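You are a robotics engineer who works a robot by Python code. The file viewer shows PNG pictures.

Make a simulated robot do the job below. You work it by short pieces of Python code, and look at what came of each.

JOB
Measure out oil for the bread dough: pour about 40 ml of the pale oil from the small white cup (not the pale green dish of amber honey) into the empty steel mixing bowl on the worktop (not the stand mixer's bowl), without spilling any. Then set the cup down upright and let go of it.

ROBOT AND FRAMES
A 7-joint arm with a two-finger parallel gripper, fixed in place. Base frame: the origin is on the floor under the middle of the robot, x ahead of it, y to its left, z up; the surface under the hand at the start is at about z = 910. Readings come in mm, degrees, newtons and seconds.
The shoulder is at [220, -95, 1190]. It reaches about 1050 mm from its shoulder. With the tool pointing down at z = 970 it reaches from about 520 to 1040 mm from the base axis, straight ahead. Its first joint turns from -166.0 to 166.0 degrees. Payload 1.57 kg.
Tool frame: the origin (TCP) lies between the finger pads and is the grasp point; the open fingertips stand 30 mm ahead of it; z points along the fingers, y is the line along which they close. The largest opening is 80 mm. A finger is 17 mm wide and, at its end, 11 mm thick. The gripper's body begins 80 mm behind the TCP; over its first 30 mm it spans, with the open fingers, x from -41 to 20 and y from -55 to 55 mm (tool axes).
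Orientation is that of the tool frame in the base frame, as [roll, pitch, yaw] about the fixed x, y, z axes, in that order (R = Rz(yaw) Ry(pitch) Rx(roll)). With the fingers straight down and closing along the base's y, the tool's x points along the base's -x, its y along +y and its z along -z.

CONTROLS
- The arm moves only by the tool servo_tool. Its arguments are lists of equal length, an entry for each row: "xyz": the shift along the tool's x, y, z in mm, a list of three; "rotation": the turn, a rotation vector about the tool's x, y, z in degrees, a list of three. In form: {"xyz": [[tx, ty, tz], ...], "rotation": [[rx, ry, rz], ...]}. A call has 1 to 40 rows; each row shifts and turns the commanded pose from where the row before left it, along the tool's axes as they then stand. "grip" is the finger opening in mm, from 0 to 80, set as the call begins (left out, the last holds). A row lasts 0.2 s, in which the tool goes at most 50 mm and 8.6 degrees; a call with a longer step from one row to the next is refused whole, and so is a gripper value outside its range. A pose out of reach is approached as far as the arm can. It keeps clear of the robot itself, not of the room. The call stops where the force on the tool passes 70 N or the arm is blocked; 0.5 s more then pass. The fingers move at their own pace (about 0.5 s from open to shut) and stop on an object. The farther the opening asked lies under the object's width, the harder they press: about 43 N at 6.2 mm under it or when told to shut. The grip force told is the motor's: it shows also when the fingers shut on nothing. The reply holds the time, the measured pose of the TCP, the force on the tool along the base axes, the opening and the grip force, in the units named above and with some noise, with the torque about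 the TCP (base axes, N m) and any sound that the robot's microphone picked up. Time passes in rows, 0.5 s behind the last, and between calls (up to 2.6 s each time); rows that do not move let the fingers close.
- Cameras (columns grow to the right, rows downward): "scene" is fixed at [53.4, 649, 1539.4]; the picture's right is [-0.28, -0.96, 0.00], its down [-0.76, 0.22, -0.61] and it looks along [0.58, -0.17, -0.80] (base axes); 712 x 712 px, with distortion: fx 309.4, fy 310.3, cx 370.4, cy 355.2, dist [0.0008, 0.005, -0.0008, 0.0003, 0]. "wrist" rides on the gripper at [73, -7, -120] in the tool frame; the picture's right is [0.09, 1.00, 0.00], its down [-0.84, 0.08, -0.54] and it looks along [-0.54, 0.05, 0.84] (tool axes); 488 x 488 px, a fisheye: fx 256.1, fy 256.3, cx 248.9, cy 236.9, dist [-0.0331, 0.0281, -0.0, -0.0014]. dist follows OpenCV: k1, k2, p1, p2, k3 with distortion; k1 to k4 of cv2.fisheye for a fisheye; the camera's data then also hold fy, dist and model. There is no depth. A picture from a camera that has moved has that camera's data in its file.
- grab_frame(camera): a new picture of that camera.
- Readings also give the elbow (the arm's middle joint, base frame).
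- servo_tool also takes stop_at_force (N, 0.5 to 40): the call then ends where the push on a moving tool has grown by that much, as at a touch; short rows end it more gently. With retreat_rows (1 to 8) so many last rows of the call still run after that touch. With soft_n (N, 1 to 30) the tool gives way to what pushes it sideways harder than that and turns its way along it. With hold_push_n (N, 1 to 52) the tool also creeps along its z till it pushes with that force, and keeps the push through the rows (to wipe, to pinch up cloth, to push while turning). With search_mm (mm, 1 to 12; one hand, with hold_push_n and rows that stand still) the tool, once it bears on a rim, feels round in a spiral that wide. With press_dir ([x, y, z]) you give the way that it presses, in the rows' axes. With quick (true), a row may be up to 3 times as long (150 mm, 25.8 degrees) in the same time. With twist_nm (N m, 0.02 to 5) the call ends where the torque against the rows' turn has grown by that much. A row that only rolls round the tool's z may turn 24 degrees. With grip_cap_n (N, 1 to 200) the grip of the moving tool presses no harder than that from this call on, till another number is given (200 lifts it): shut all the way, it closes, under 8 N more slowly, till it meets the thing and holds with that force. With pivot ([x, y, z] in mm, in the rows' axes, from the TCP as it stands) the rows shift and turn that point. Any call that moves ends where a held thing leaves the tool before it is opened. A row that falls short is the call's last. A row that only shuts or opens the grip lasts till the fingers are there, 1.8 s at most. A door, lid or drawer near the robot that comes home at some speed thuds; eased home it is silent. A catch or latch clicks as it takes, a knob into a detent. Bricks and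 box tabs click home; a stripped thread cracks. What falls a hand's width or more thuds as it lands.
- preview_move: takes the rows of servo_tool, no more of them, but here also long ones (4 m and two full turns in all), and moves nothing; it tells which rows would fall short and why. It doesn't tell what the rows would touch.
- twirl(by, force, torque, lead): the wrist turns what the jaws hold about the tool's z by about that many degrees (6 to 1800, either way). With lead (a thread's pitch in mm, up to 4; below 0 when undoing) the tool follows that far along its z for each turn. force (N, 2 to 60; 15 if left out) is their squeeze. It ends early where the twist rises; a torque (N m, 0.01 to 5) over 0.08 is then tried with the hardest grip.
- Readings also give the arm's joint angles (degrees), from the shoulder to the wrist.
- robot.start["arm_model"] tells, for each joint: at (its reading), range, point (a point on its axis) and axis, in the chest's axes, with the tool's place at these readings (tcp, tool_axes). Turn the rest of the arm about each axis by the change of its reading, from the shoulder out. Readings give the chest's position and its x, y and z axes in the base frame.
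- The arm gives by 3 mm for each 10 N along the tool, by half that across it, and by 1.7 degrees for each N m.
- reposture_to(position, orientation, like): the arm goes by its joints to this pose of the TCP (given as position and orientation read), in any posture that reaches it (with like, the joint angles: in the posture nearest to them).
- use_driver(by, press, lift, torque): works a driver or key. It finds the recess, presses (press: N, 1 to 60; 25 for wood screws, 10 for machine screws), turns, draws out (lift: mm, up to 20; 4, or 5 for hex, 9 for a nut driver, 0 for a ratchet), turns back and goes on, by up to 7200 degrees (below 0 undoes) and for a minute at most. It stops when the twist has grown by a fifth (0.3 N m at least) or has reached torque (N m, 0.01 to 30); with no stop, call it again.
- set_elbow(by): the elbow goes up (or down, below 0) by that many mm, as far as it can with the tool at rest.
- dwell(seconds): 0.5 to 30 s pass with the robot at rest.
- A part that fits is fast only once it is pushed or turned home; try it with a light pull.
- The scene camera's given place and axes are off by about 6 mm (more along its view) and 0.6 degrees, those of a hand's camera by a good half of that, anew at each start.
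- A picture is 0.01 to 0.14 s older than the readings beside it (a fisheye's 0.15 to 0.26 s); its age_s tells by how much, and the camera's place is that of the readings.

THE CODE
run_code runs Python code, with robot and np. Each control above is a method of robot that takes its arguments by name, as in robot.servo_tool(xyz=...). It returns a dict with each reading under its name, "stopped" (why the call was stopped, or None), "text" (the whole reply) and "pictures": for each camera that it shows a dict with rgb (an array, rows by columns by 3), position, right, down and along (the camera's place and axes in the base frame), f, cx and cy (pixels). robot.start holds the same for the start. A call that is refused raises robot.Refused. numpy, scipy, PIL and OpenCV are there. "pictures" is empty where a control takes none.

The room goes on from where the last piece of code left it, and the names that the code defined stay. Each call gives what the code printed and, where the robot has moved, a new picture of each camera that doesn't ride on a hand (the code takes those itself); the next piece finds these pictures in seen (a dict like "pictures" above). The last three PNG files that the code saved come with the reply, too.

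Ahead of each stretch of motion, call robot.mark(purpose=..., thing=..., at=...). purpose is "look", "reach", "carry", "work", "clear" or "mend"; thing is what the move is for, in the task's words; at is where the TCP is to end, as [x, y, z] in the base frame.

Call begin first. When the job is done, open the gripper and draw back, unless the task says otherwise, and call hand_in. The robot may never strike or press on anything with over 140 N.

Request:
begin()

```text
The code runs in /workdir/runs/start0.
time: 0.0
position: [444.2, 293.2, 1233.5]
orientation: [179.9, -0.1, 180.0]
wrist_force: [0.2, 0.6, -0.3]
wrist_torque: [0.02, 0.01, 0.01]
grip_width: 80.1
grip_force: 0.0
joint angles: [-59.4, 7.1, 0.8, 113.0, -19.6, 70.4, 40.8]
elbow: [268.4, -13.5, 1616.5]
chest position: [221.1, 1.2, 1189.4]
chest axes: [[1.0, 0.0004, -0.0007], [-0.0004, 1.0, -0.0001], [0.0007, 0.0001, 1.0]]
at 0 s; pictures: scene
```

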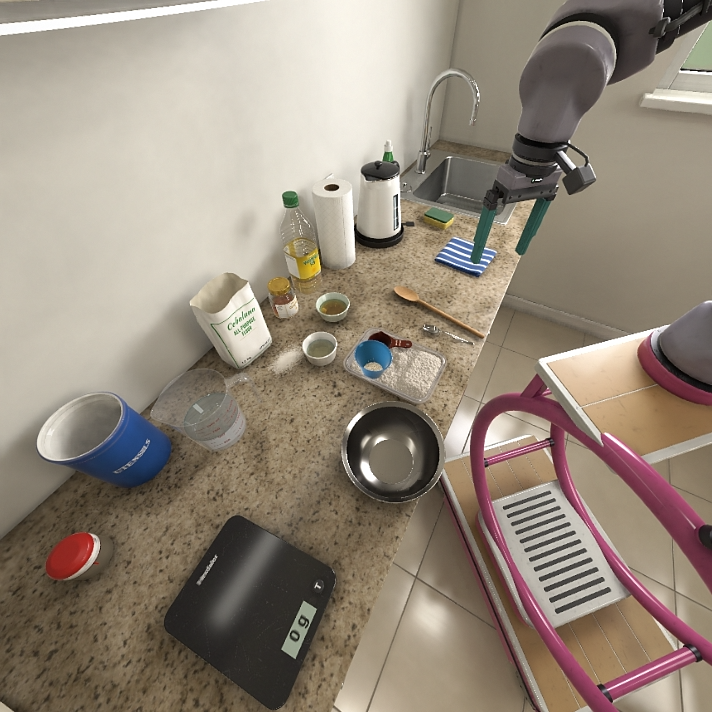

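```python
from PIL import Image
import cv2
print(robot.start.keys())
print(robot.start['arm_model'])
s=robot.grab_frame(camera='scene'); w=robot.grab_frame(camera='wrist')
S=s['pictures']['scene']; W=w['pictures']['wrist']
for P in (S,W):
    print({k:v for k,v in P.items() if k!='rgb'})
Image.fromarray(S['rgb']).crop((270,270,490,520)).resize((1100,1250),Image.LANCZOS).save('s.png')
Image.fromarray(W['rgb']).resize((976,976),Image.LANCZOS).save('w.png')
```

```text
dict_keys(['stopped', 'text', 'time', 'position', 'orientation', 'wrist_force', 'wrist_torque', 'grip_width', 'grip_force', 'joint angles', 'elbow', 'chest position', 'chest axes', 'pictures', 'arm_model'])
{'at': [-59.35, 7.07, 0.84, 113.02, -19.57, 70.44, 40.78], 'range': [[-164.0, 164.0], [-84.0, 118.0], [-147.0, 147.0], [2.0, 147.0], [-164.0, 164.0], [-164.0, 164.0], [-172.0, 172.0]], 'point': [[-0.8, -95.1, -149.4], [-0.9, -95.1, 0.6], [7.2, -81.3, 130.0], [46.1, -14.2, 427.0], [109.2, 96.1, 400.3], [221.8, 292.9, 269.0], [221.9, 292.9, 199.0]], 'axis': [[0.0007, 0.0001, -1.0], [-0.8603, 0.5097, -0.0006], [0.062, 0.1058, 0.9925], [-0.8677, 0.4971, 0.0012], [0.4297, 0.7513, -0.5009], [-0.5655, 0.6555, -0.5006], [0.0007, 0.0, -1.0]], 'slides': [False, False, False, False, False, False, False], 'tcp': [222.0, 292.9, 44.0], 'tool_axes': [[-1.0, -0.0005, -0.0007], [-0.0005, 1.0, 0.0], [0.0007, 0.0, -1.0]]}
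{'position': array([  53.4,  649. , 1539.4]), 'right': array([-0.2782, -0.9605,  0.    ]), 'down': array([-0.7648,  0.2215, -0.6051]), 'along': array([ 0.5812, -0.1683, -0.7962]), 'f': 309.4, 'cx': 370.4, 'cy': 355.2, 'fy': 310.3, 'dist': array([ 0.0008,  0.005 , -0.0008,  0.0003,  0.    ]), 'model': 'radial', 'age_s': 0.044}
{'position': array([ 368.5,  283.4, 1353.9]), 'right': array([-9.340e-02,  9.957e-01,  6.000e-04]), 'down': array([0.8373, 0.0782, 0.5411]), 'along': array([ 0.5387,  0.0511, -0.8409]), 'f': 256.1, 'cx': 248.9, 'cy': 236.9, 'fy': 256.3, 'dist': array([-0.0331,  0.0281, -0.    , -0.0014]), 'model': 'fisheye', 'age_s': 0.187}
at 0 s; pictures: s.png, w.png
```

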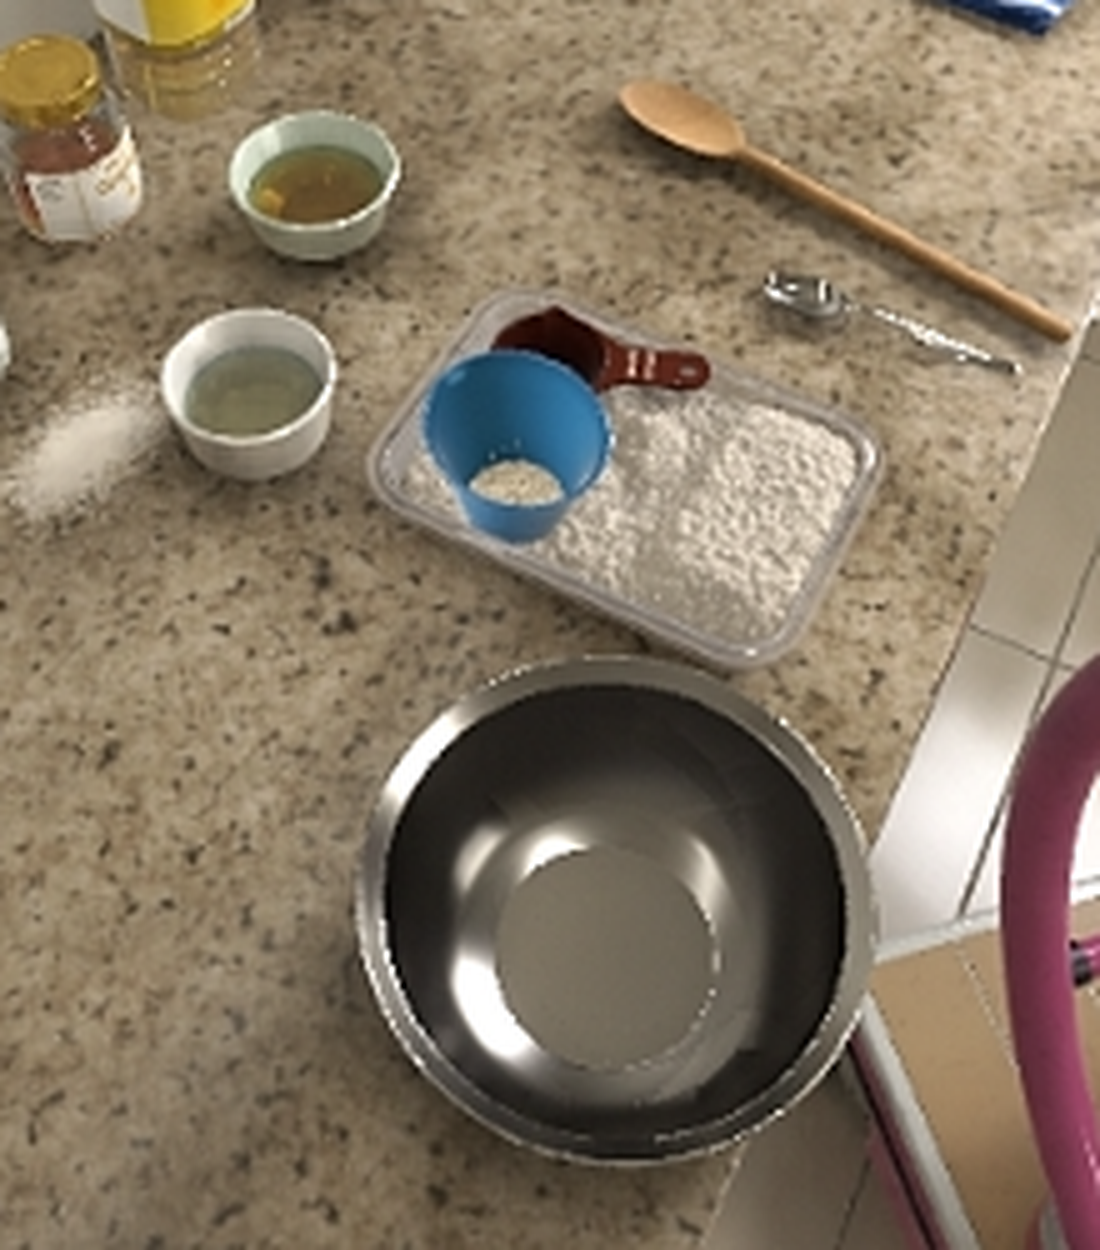

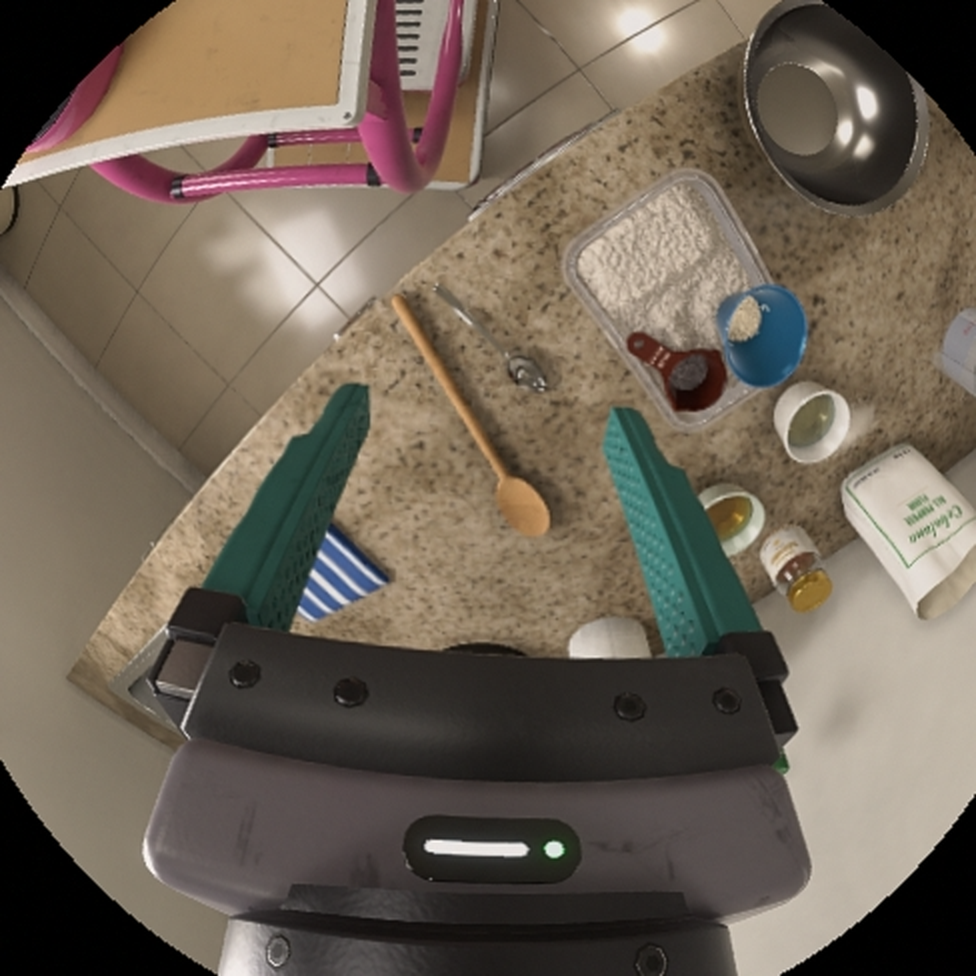

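```python
from scipy.spatial.transform import Rotation as Rot
from scipy.optimize import least_squares
def KD(P):
    return np.array([[P['f'],0,P['cx']],[0,P['fy'],P['cy']],[0,0,1.]]), np.array(P['dist'],float)
def CR(P): return np.array([P['right'],P['down'],P['along']],float)
def proj(P,X):
    X=np.atleast_2d(X).astype(float); Xc=(X-P['position'])@CR(P).T
    K,D=KD(P)
    if P['model']=='fisheye':
        r=np.hypot(Xc[:,0],Xc[:,1]); th=np.arctan2(r,Xc[:,2])
        td=th*(1+D[0]*th**2+D[1]*th**4+D[2]*th**6+D[3]*th**8)
        return np.c_[K[0,0]*td*Xc[:,0]/r+K[0,2],K[1,1]*td*Xc[:,1]/r+K[1,2]]
    return cv2.projectPoints(Xc,np.zeros(3),np.zeros(3),K,D)[0].reshape(-1,2)
def ray(P,uv):
    uv=np.atleast_2d(uv).astype(float); K,D=KD(P)
    if P['model']=='fisheye':
        x=(uv[:,0]-K[0,2])/K[0,0]; y=(uv[:,1]-K[1,2])/K[1,1]; td=np.hypot(x,y); th=td.copy()
        for i in range(30): th=td/(1+D[0]*th**2+D[1]*th**4+D[2]*th**6+D[3]*th**8)
        d=np.c_[np.sin(th)*x/td,np.sin(th)*y/td,np.cos(th)]
    else:
        n=cv2.undistortPoints(uv.reshape(-1,1,2),K,D).reshape(-1,2); d=np.c_[n,np.ones(len(n))]
    d=d@CR(P); return d/np.linalg.norm(d,axis=1)[:,None]
def onz(P,uv,z):
    d=ray(P,uv); t=(z-P['position'][2])/d[:,2]; return P['position']+d*t[:,None]
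def tri(pairs):
    A=np.zeros((3,3));b=np.zeros(3)
    for P,uv in pairs:
        d=ray(P,uv)[0]; M=np.eye(3)-np.outer(d,d); A+=M;b+=M@P['position']
    X=np.linalg.solve(A,b)
    return X,[np.round(proj(P,X)[0]-uv,1) for P,uv in pairs]
def avg(cam,n=8):
    Ps=[robot.grab_frame(camera=cam)['pictures'][cam] for i in range(n)]
    P=dict(Ps[-1]); P['rgb']=np.mean([p['rgb'].astype(float) for p in Ps],0)
    for k in ('position','right','down','along'): P[k]=np.mean([p[k] for p in Ps],0)
    return P
def zoom(P,box,k,name=None,curves=(),grid=10,gain=1):
    from PIL import ImageDraw
    x0,y0,x1,y1=box
    im=Image.fromarray(np.clip(P['rgb']*gain,0,255).astype(np.uint8)).crop(box).resize(((x1-x0)*k,(y1-y0)*k),Image.BICUBIC)
    d=ImageDraw.Draw(im)
    if grid:
        for x in range(-(-x0//grid)*grid,x1,grid):
            X=(x-x0+.5)*k; d.line([X,0,X,8],fill='red'); d.text((X+2,8),str(x),fill='red')
        for y in range(-(-y0//grid)*grid,y1,grid):
            Y=(y-y0+.5)*k; d.line([0,Y,8,Y],fill='red'); d.text((10,Y-4),str(y),fill='red')
    for uv,c in curves:
        for u,v in uv:
            X=(u-x0+.5)*k;Y=(v-y0+.5)*k; d.ellipse([X-1,Y-1,X+1,Y+1],fill=c)
    if name: im.save(name)
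    return im
S0=avg('scene'); W0=avg('wrist')
print(robot.grab_frame(camera='scene')['text'])
zoom(S0,(295,322,345,372),20,'s.png',grid=5); zoom(W0,(380,185,432,237),20,'w.png',grid=5)
print(tri([(S0,(319.5,345.5)),(W0,(406.5,213))]))
print('spoon end',tri([(S0,(483,335.5)),(W0,(197.5,148))]))
print('spoon tip',tri([(S0,(393.5,289.5)),(W0,(270,267))]))
```

```text
taken
(array([547.48978745, 634.1667814 , 942.21153333]), [array([1.1, 1.7]), array([0.7, 2.2])])
spoon end (array([478.97456622, 209.37425573, 919.88169108]), [array([2.9, 1.4]), array([2.9, 3.5])])
spoon tip (array([749.01559576, 370.37892626, 890.7483578 ]), [array([0.6, 1.1]), array([0.4, 1.6])])
at 0 s; pictures: s.png, w.png
```

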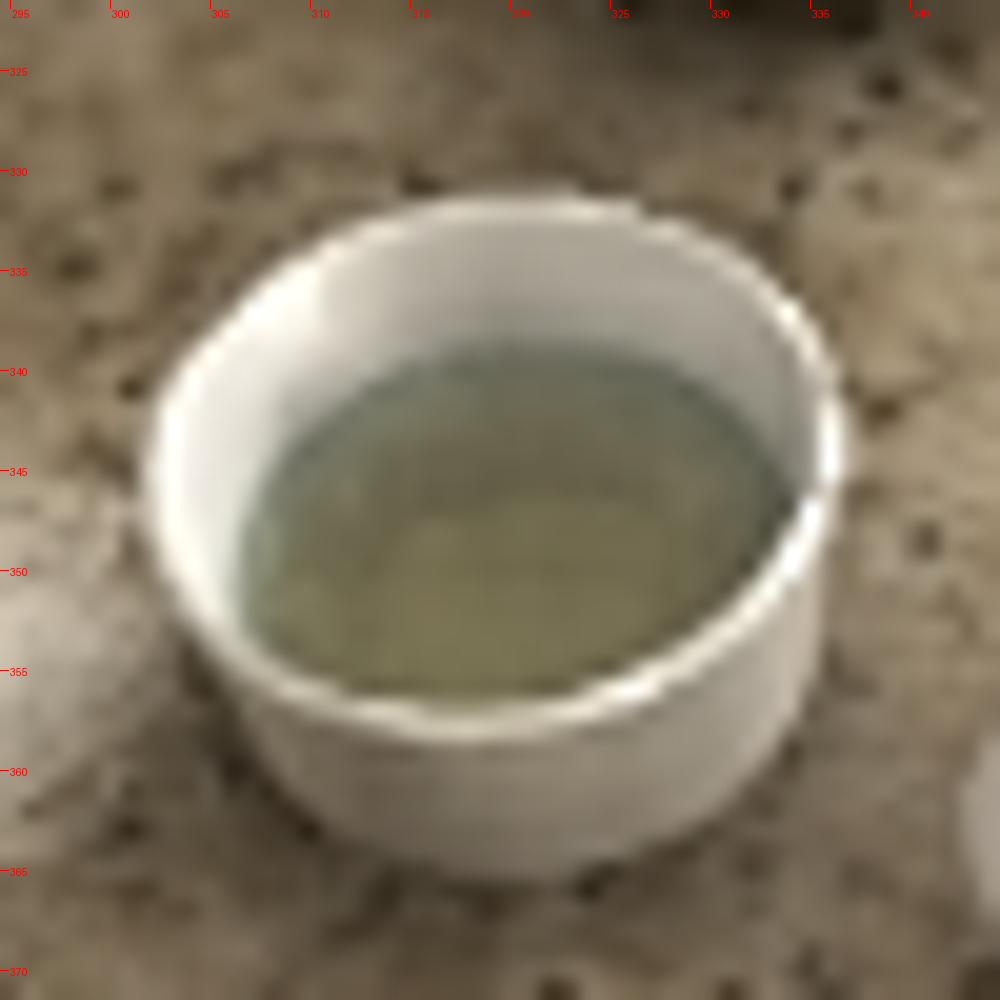

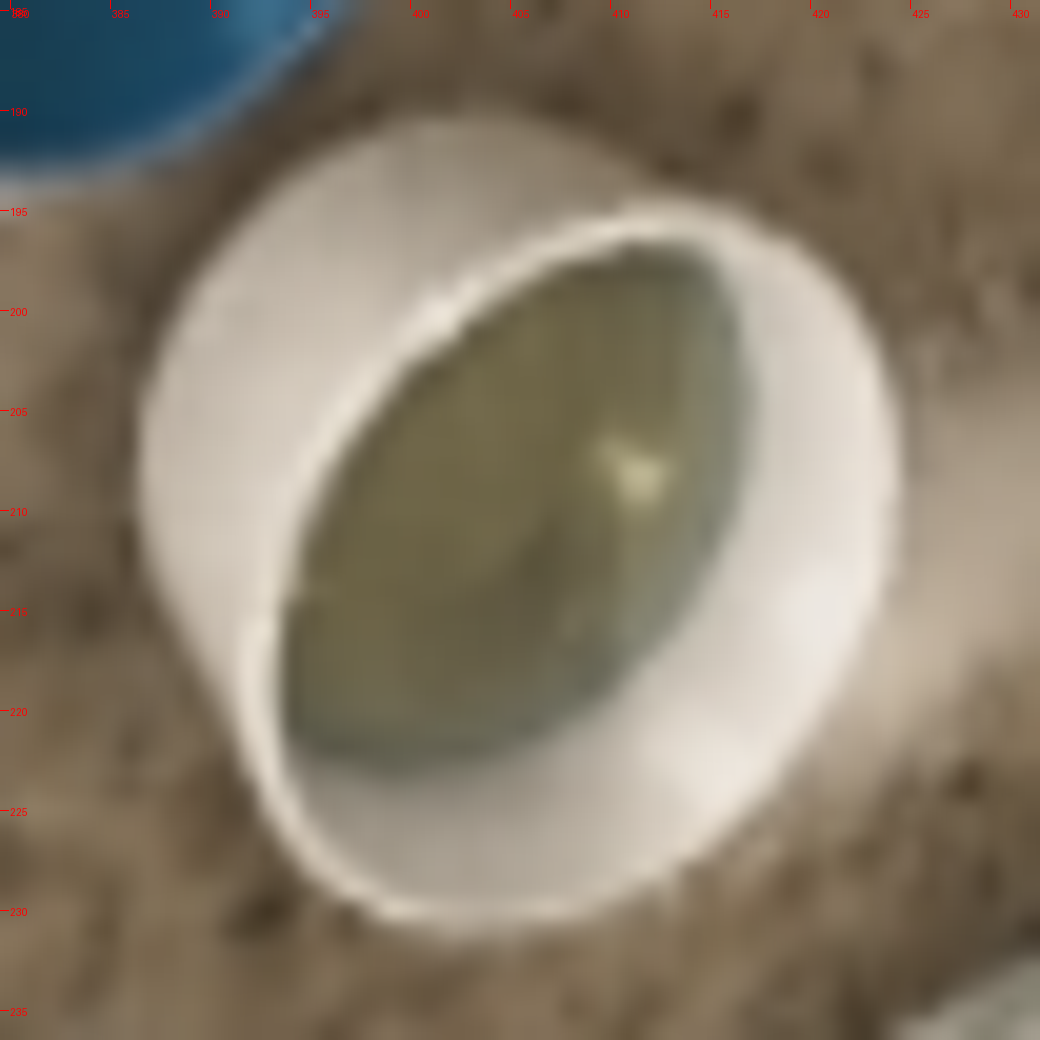

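```python
def zp(pts,box,k): return np.array(pts,float)/k-0.5+np.array(box[:2])
bs=(295,322);bw=(380,185)
rimS=zp([(520,194),(640,205),(740,250),(810,320),(845,430),(825,530),(760,620),(650,698),(470,742),(310,710),(200,630),(147,490),(175,385),(250,295),(370,222)],bs,20)
rimW=zp([(665,203),(780,240),(865,330),(902,470),(880,610),(810,750),(690,860),(480,930),(360,905),(270,815),(240,690),(275,540),(335,410),(440,292),(550,230)],bw,20)
oilS=zp([(240,590),(255,500),(320,425),(420,365),(540,340),(660,360),(740,415),(790,485)],bs,20)
oilW=zp([(715,260),(750,340),(755,440),(725,550),(660,655),(560,735),(420,778),(310,757)],bw,20)
botS=zp([(270,775),(340,835),(430,870),(520,880),(620,860),(710,815),(780,745)],bs,20)
botW=zp([(560,130),(470,112),(370,135),(270,210),(185,315),(143,420),(140,520)],bw,20)
def circ(c,r,n=120):
    a=np.linspace(0,2*np.pi,n,endpoint=False); return np.c_[c[0]+r*np.cos(a),c[1]+r*np.sin(a),np.full(n,c[2])]
def fitc(P,uv,z):
    X=onz(P,uv,z); f=least_squares(lambda p:np.hypot(X[:,0]-p[0],X[:,1]-p[1])-p[2],[X[:,0].mean(),X[:,1].mean(),30]); return np.round(f.x,1),round(np.std(f.fun),2)
for z in (940,950,955,960,970):
    print(z,fitc(S0,rimS,z),fitc(W0,rimW,z))
for z in (910,915):
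    print('bot',z,fitc(S0,botS,z),fitc(W0,botW,z))
for z in (925,930,935,940):
    print('oil',z,fitc(S0,oilS,z),fitc(W0,oilW,z))
zoom(S0,(330,390,455,515),8,'s.png'); zoom(W0,(360,0,480,120),8,'w.png')
zoom(S0,(140,240,470,520),4,'s2.png',grid=20)
```

```text
940 (array([559.1, 635.3,  43.6]), np.float64(0.32)) (array([544.4, 638.7,  43.7]), np.float64(0.52))
950 (array([550.7, 635.5,  42.9]), np.float64(0.31)) (array([540.2, 630.1,  42.6]), np.float64(0.51))
955 (array([546.5, 635.6,  42.5]), np.float64(0.31)) (array([538. , 625.8,  42.1]), np.float64(0.5))
960 (array([542.3, 635.8,  42.2]), np.float64(0.31)) (array([535.9, 621.5,  41.6]), np.float64(0.5))
970 (array([533.8, 636. ,  41.4]), np.float64(0.3)) (array([531.7, 612.9,  40.5]), np.float64(0.49))
bot 910 (array([553.1, 636.2,  37.2]), np.float64(0.18)) (array([541.5, 632.6,  37.1]), np.float64(0.29))
bot 915 (array([549.1, 636.3,  36.9]), np.float64(0.18)) (array([539.5, 628.7,  36.7]), np.float64(0.29))
oil 925 (array([555.2, 635.3,  35.2]), np.float64(0.29)) (array([541.5, 633.8,  36.2]), np.float64(0.23))
oil 930 (array([551.2, 635.4,  34.9]), np.float64(0.29)) (array([539.5, 629.7,  35.8]), np.float64(0.23))
oil 935 (array([547.1, 635.5,  34.6]), np.float64(0.29)) (array([537.4, 625.6,  35.4]), np.float64(0.23))
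oil 940 (array([543. , 635.6,  34.3]), np.float64(0.29)) (array([535.4, 621.5,  35. ]), np.float64(0.23))
at 0 s; pictures: s.png, w.png, s2.png
```

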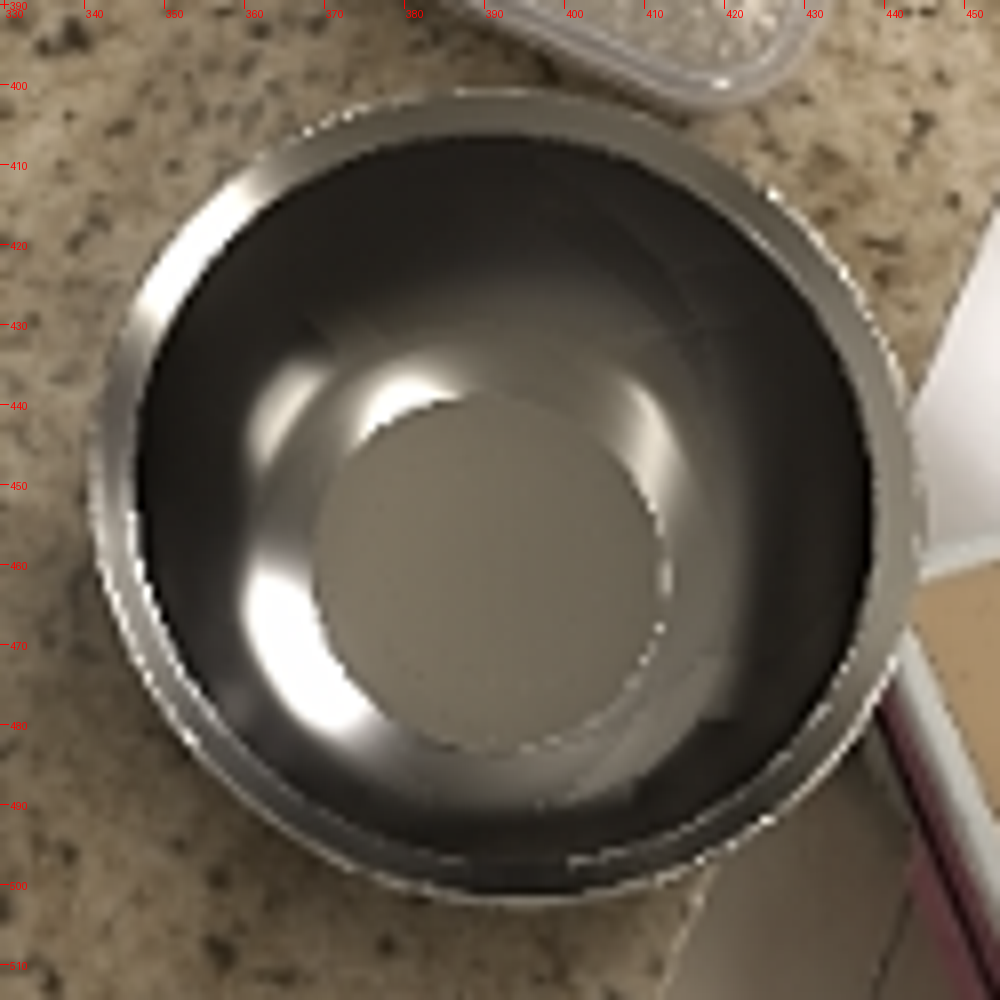

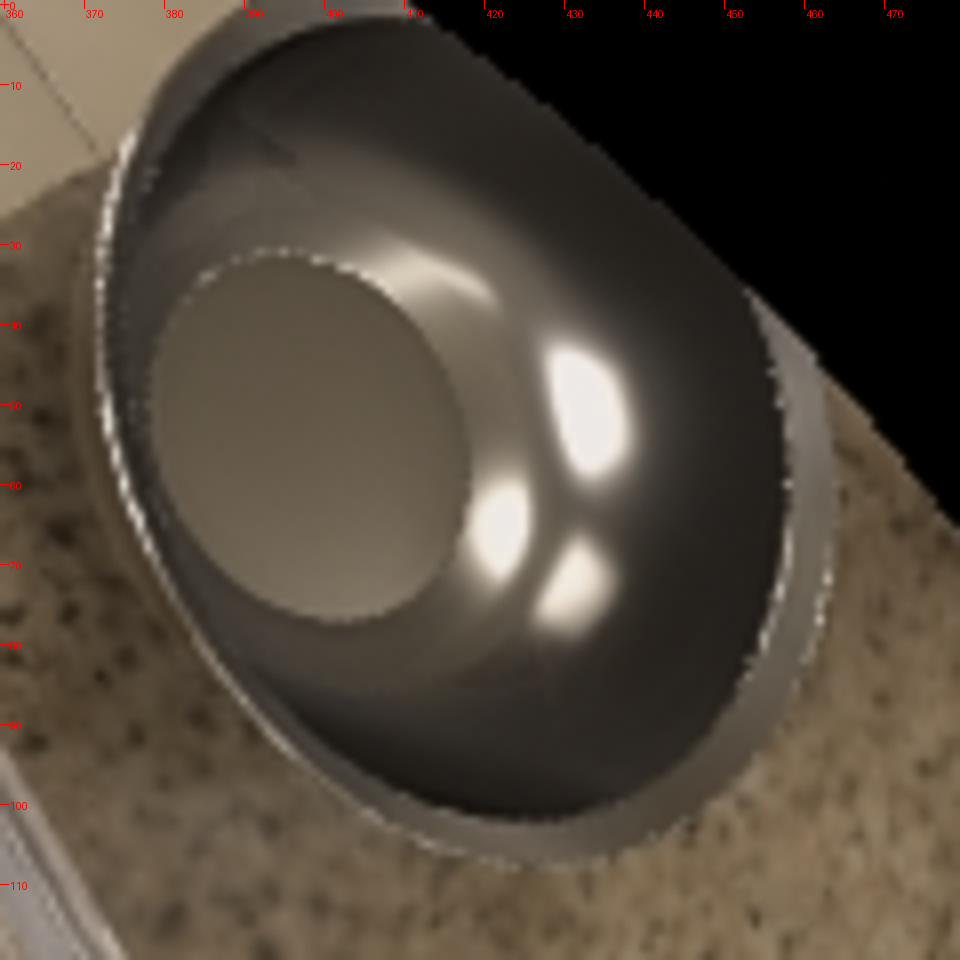

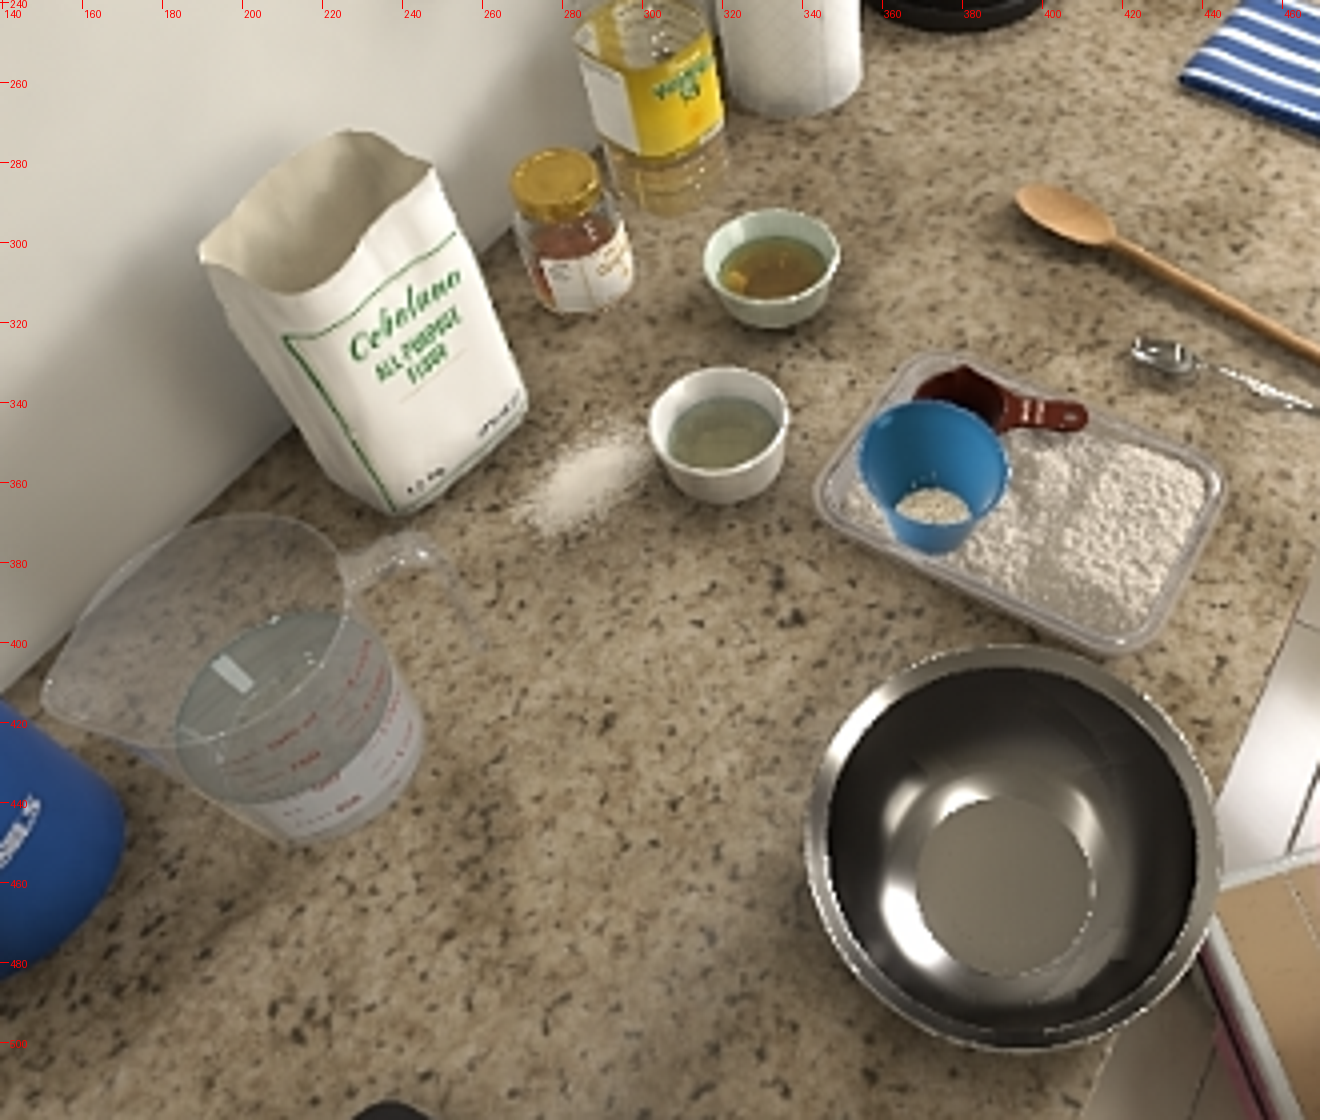

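```python
bS=zp([(490,88),(660,120),(790,205),(890,350),(928,520),(895,680),(800,800),(670,880),(520,908),(350,870),(200,760),(110,600),(88,470),(120,320),(200,205),(330,118)],(330,390),8)
bW=zp([(820,370),(838,480),(825,610),(770,740),(680,825),(540,868),(400,845),(270,765),(160,620),(95,470),(82,300),(115,160),(200,30)],(360,0),8)
fS=zp([(490,393),(600,440),(665,560),(630,680),(500,753),(380,715),(312,580),(365,440)],(330,390),8)
fW=zp([(280,250),(390,295),(465,430),(440,570),(340,622),(220,570),(152,430),(180,305)],(360,0),8)
for z in (970,980,990,1000,1010): print(z,fitc(S0,bS,z),fitc(W0,bW,z))
for z in (905,910,915): print('floor',z,fitc(S0,fS,z),fitc(W0,fW,z))
print('blue rim',tri([(S0,(373,355.5)),(W0,(383,167.5))]))
print('bag corners',onz(S0,[(239,368.5),(271.5,343),(218,355)],910))
print('bag top corner',tri([(S0,(247.5,281)),(W0,(460,306))]))
print('jug base',onz(S0,[(222,430)],910),'jug rim',onz(S0,[(190,396),(243,375)],1050))
print('honey',onz(S0,[(332.5,303)],947),'jar',onz(S0,[(286,308)],910))
print('tray',onz(S0,[(344,364),(372,327),(446,358),(420,403)],935))
print('wall',onz(S0,[(150,403),(210,348),(265,298),(20,520)],910))
print('edge',onz(S0,[(335,710),(412,515),(445,438),(490,330)],910))
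```

```text
970 (array([250. , 548.1,  98.3]), np.float64(0.39)) (array([235.2, 552.1, 100.1]), np.float64(1.42))
980 (array([246.5, 549.9,  96.6]), np.float64(0.39)) (array([238.7, 545.1,  97.5]), np.float64(1.39))
990 (array([243.1, 551.7,  94.9]), np.float64(0.38)) (array([242.1, 538.1,  94.9]), np.float64(1.35))
1000 (array([239.6, 553.4,  93.1]), np.float64(0.37)) (array([245.6, 531.1,  92.3]), np.float64(1.31))
1010 (array([236.2, 555.2,  91.4]), np.float64(0.37)) (array([249.1, 524.1,  89.7]), np.float64(1.27))
floor 905 (array([246.3, 550.6,  45.5]), np.float64(0.49)) (array([237.1, 545.9,  45.3]), np.float64(0.52))
floor 910 (array([244.8, 551.4,  45.2]), np.float64(0.48)) (array([238.5, 542.9,  44.8]), np.float64(0.51))
floor 915 (array([243.2, 552.2,  44.8]), np.float64(0.48)) (array([240. , 540. ,  44.3]), np.float64(0.51))
blue rim (array([456.95103337, 522.21476071, 974.89595937]), [array([1.6, 1.8]), array([1.3, 3. ])])
bag corners [[563.57533008 839.75968335 910.        ]
 [623.87436237 754.97448678 910.        ]
 [621.62767618 889.94019849 910.        ]]
bag top corner (array([ 656.43474094,  759.18353477, 1098.15715375]), [array([-1., -3.]), array([-0.3, -3. ])])
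jug base [[407.5240333 880.086455  910.       ]] jug rim [[ 412.46436595  884.12123145 1050.        ]
 [ 432.57851363  790.52667315 1050.        ]]
honey [[687.95877072 574.0136896  947.        ]] jar [[744.56595453 702.64017766 910.        ]]
tray [[486.80007372 589.51559449 935.        ]
 [582.80669215 491.30833457 935.        ]
 [435.10846606 346.7428455  935.        ]
 [337.94840224 453.19773857 935.        ]]
wall [[ 521.21755812 1037.75527888  910.        ]
 [ 651.16933376  910.06353305  910.        ]
 [ 804.1566975   757.50511924  910.        ]
 [ 330.25634352 1227.31072209  910.        ]]
edge [[-55.10511883 730.76184177 910.        ]
 [138.4575479  544.90766475 910.        ]
 [257.09029685 425.0760604  910.        ]
 [504.6797875  179.567799   910.        ]]
at 0 s; pictures: none, as the robot has not moved
```

```python
def pose(r): return np.array(r['position'],float), Rot.from_euler('xyz',r['orientation'],degrees=True).as_matrix()
def Rx(a): return Rot.from_euler('x',a,degrees=True).as_matrix()
def Ry(a): return Rot.from_euler('y',a,degrees=True).as_matrix()
def Rz(a): return Rot.from_euler('z',a,degrees=True).as_matrix()
RD=np.diag([-1.,1,-1])
def rows(p0,R0,poses):
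    xyz=[];rot=[]
    for p,R in poses:
        xyz.append((R0.T@(np.array(p,float)-p0)).tolist()); rot.append(Rot.from_matrix(R0.T@R).as_rotvec(degrees=True).tolist()); p0,R0=np.array(p,float),R
    return dict(xyz=xyz,rotation=rot)
def slerp(R0,R1,s): return R0@Rot.from_rotvec(s*Rot.from_matrix(R0.T@R1).as_rotvec()).as_matrix()
def ease(n): t=np.arange(1,n+1)/n; return t*t*(3-2*t)
p0,R0=pose(robot.start)
Rg=Rx(8)@RD; print(Rg[:,2])
pg=np.array([542,590,962.]); lip=np.array([584,633,947.])
def pour(th,L): return (np.array(L)+Ry(th)@(pg-lip),Ry(th)@Rg)
plan=[((525,530,1075),Rg),(pg-45*Rg[:,2],Rg),(pg,Rg),(pg+[0,0,110],Rg),pour(0,(255,546,1045)),pour(25,(255,546,995)),pour(50,(250,546,985)),pour(70,(250,546,985)),pour(85,(250,546,1000))]
r=robot.preview_move(**rows(p0,R0,plan)); print(r)
```

```text
[ 0.          0.1391731  -0.99026807]
{'stopped': None, 'text': 'every row is in reach', 'every row is in reach': '', 'pictures': {}}
at 0 s; pictures: scene
```

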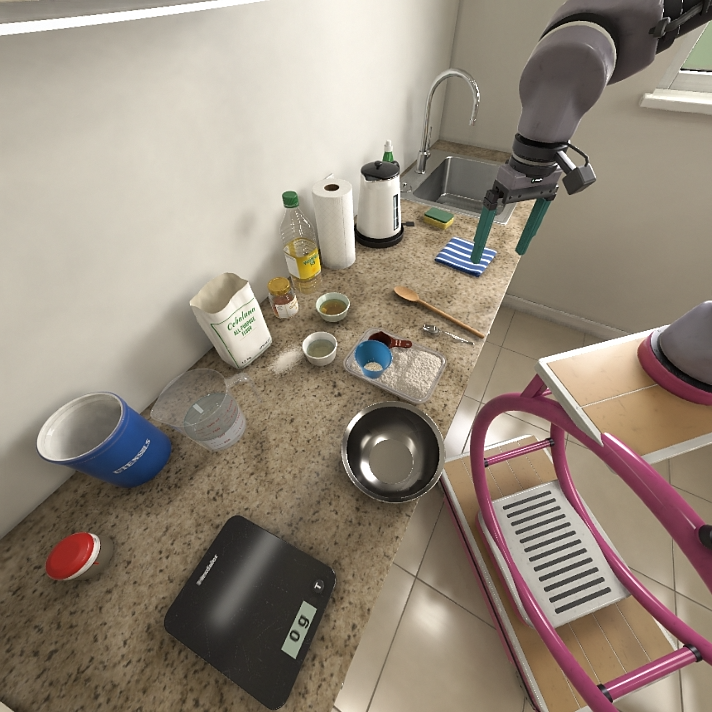

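```python
AM=robot.start['arm_model']; CP=np.array(robot.start['chest position']); CA=np.array(robot.start['chest axes']).T
def fk(q):
    R=np.eye(3);t=np.zeros(3);pts=[];ax=[]
    for i in range(7):
        a=np.array(AM['axis'][i]);a/=np.linalg.norm(a);p=np.array(AM['point'][i])
        pts.append(CP+CA@(R@p+t));ax.append(CA@R@a)
        Ri=Rot.from_rotvec(a*np.radians(q[i]-AM['at'][i])).as_matrix()
        t=R@(p-Ri@p)+t;R=R@Ri
    return CP+CA@(R@np.array(AM['tcp'])+t),CA@R@np.array(AM['tool_axes']).T,np.array(pts),np.array(ax)
def ik(q,p,R):
    q=np.array(q,float)
    for i in range(30):
        pp,RR,pts,ax=fk(q)
        e=np.r_[(p-pp)/400,Rot.from_matrix(R@RR.T).as_rotvec()]
        J=np.r_[np.cross(ax,pp-pts).T/400,ax.T]
        q+=np.degrees(J.T@np.linalg.solve(J@J.T+1e-4*np.eye(6),e))
    return q,np.linalg.svd(J)[1][-1],pts
q=robot.start['joint angles'];pa,Ra=p0,R0
for p,R in plan:
    sm=9
    for s in np.linspace(0,1,11)[1:]:
        q,sv,pts=ik(q,pa+s*(np.array(p)-pa),slerp(Ra,R,s)); sm=min(sm,sv)
    pa,Ra=np.array(p,float),R; print(np.round(pa),np.round(q),round(sm,3),np.round(pts[3]),np.round(pts[5]))
```

```text
[ 525.  530. 1075.] [-61.  43.   3.  81. -13.  57.  46.] 0.325 [ 375.  192. 1481.] [ 525.  499. 1298.]
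[ 542.  584. 1007.] [-62.  55.   2.  69. -13.  58.  47.] 0.283 [ 394.  242. 1408.] [ 542.  552. 1229.]
[542. 590. 962.] [-63.  59.   2.  67. -12.  54.  48.] 0.279 [ 400.  256. 1380.] [ 542.  559. 1185.]
[ 542.  590. 1072.] [-63.  51.   2.  65. -15.  66.  45.] 0.267 [ 385.  231. 1430.] [ 542.  559. 1295.]
[ 213.  503. 1060.] [-91.  33.  -0. 103. -11.  42.  80.] 0.291 [ 217.  176. 1533.] [ 213.  472. 1283.]
[ 223.  503. 1026.] [-64.  40.  22. 103.  10.  42.  55.] 0.355 [ 341.  193. 1496.] [ 317.  472. 1228.]
[ 234.  503. 1027.] [-47.  52.  36.  99.  18.  55.  37.] 0.352 [ 450.  189. 1431.] [ 405.  472. 1170.]
[ 250.  503. 1030.] [-39.  63.  42.  94.  18.  68.  28.] 0.355 [ 514.  182. 1358.] [ 459.  472. 1106.]
[ 261.  503. 1043.] [-36.  71.  46.  90.  17.  79.  24.] 0.36 [ 545.  175. 1304.] [ 483.  472. 1063.]
at 0 s; pictures: none, as the robot has not moved
```

```python
CMD=[p0.copy(),R0.copy()]
def go(poses,**kw):
    r=robot.servo_tool(**rows(CMD[0],CMD[1],poses),**kw)
    CMD[0],CMD[1]=np.array(poses[-1][0],float),poses[-1][1]
    p,R=pose(r)
    print(r['text']); print('err',np.round(p-CMD[0],1),np.round(Rot.from_matrix(R@CMD[1].T).as_rotvec(degrees=True),2))
    return r
def line(p,R,n):
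    p=np.array(p,float); return [(CMD[0]+s*(p-CMD[0]),slerp(CMD[1],R,s)) for s in ease(n)]
robot.mark(purpose='reach',thing='small white cup',at=[542,590,962])
r=go(line((528,535,1062),Rg,12),grip=32)
W1=avg('wrist',10)
print(W1['position'],W1['age_s'])
zoom(W1,(0,0,488,488),2,'w.png',grid=40,curves=[(proj(W1,circ((542,633,947),42.7)),'red')])
```

```text
time: 3.5
position: [526.7, 534.7, 1062.0]
orientation: [172.2, 0.1, 179.9]
wrist_force: [0.2, -0.2, -0.1]
wrist_torque: [0.0, 0.0, -0.01]
grip_width: 31.4
grip_force: 0.1
joint angles: [-61.0, 44.3, 3.1, 80.6, -13.3, 56.2, 47.2]
elbow: [379.8, 196.1, 1473.7]
joints allow a turn about the tool's z of: [210.0, -240.0]
chest position: [221.8, 0.0, 1189.1]
chest axes: [[1.0, 0.0, -0.0009], [0.0, 1.0, -0.0007], [0.0009, 0.0007, 1.0]]
err [-1.3 -0.3  0. ] [-0.2 -0.1 -0.1]
[ 453.   509.2 1180.8] 0.187
at 4 s; pictures: scene, w.png
```

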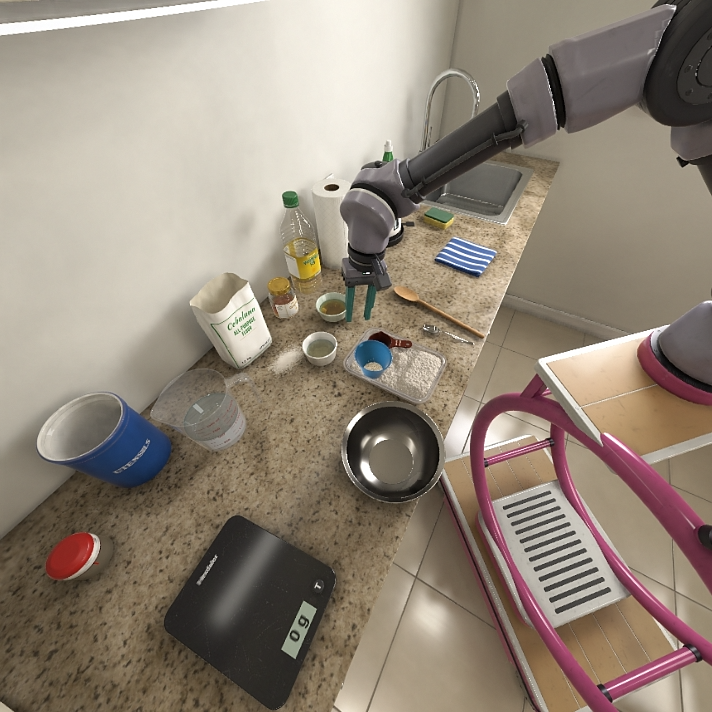

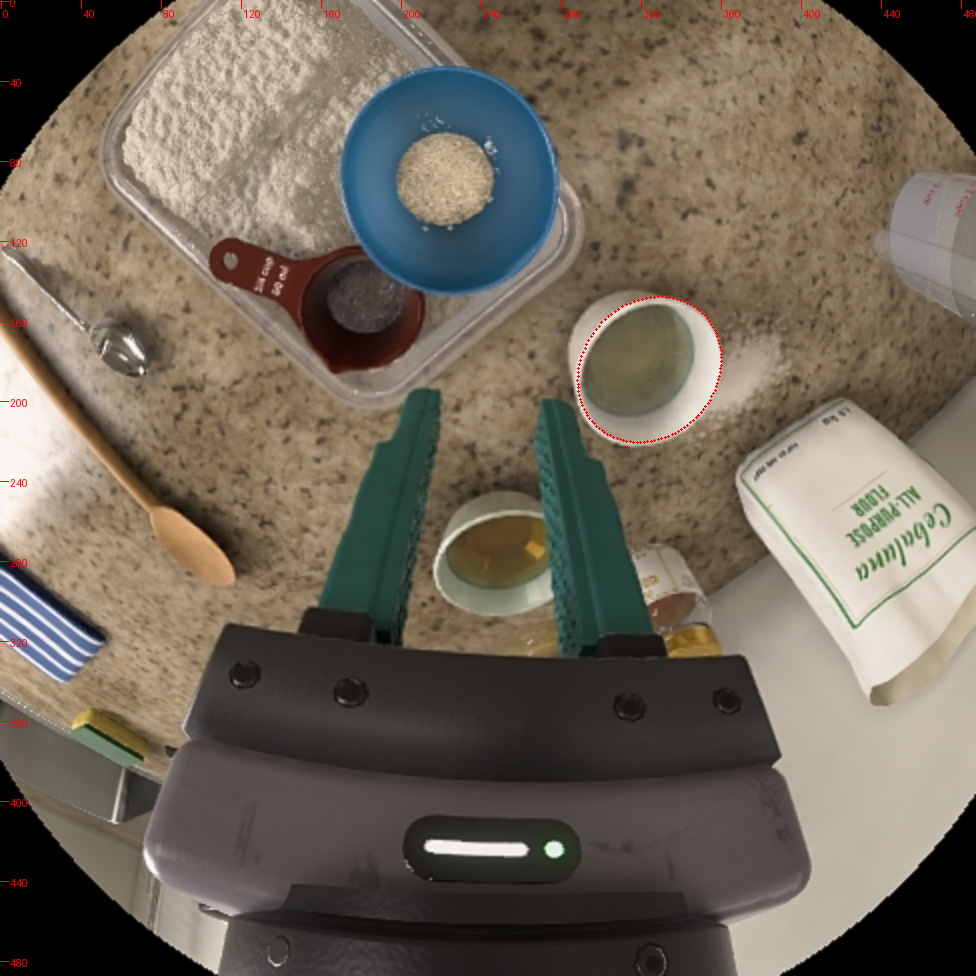

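```python
zoom(W1,(278,138,368,228),12,'w.png',grid=5)
a=W1['rgb'][138:228,278:368]
g=a[...,0]-a[...,2]
Image.fromarray(np.clip((g-10)*7,0,255).astype(np.uint8)).resize((1080,1080),Image.BICUBIC).save('c.png')
g=a.mean(2)
Image.fromarray(np.clip((g-80)*3.5,0,255).astype(np.uint8)).resize((1080,1080),Image.BICUBIC).save('g.png')
```

```text
at 4 s; pictures: w.png, c.png, g.png
```

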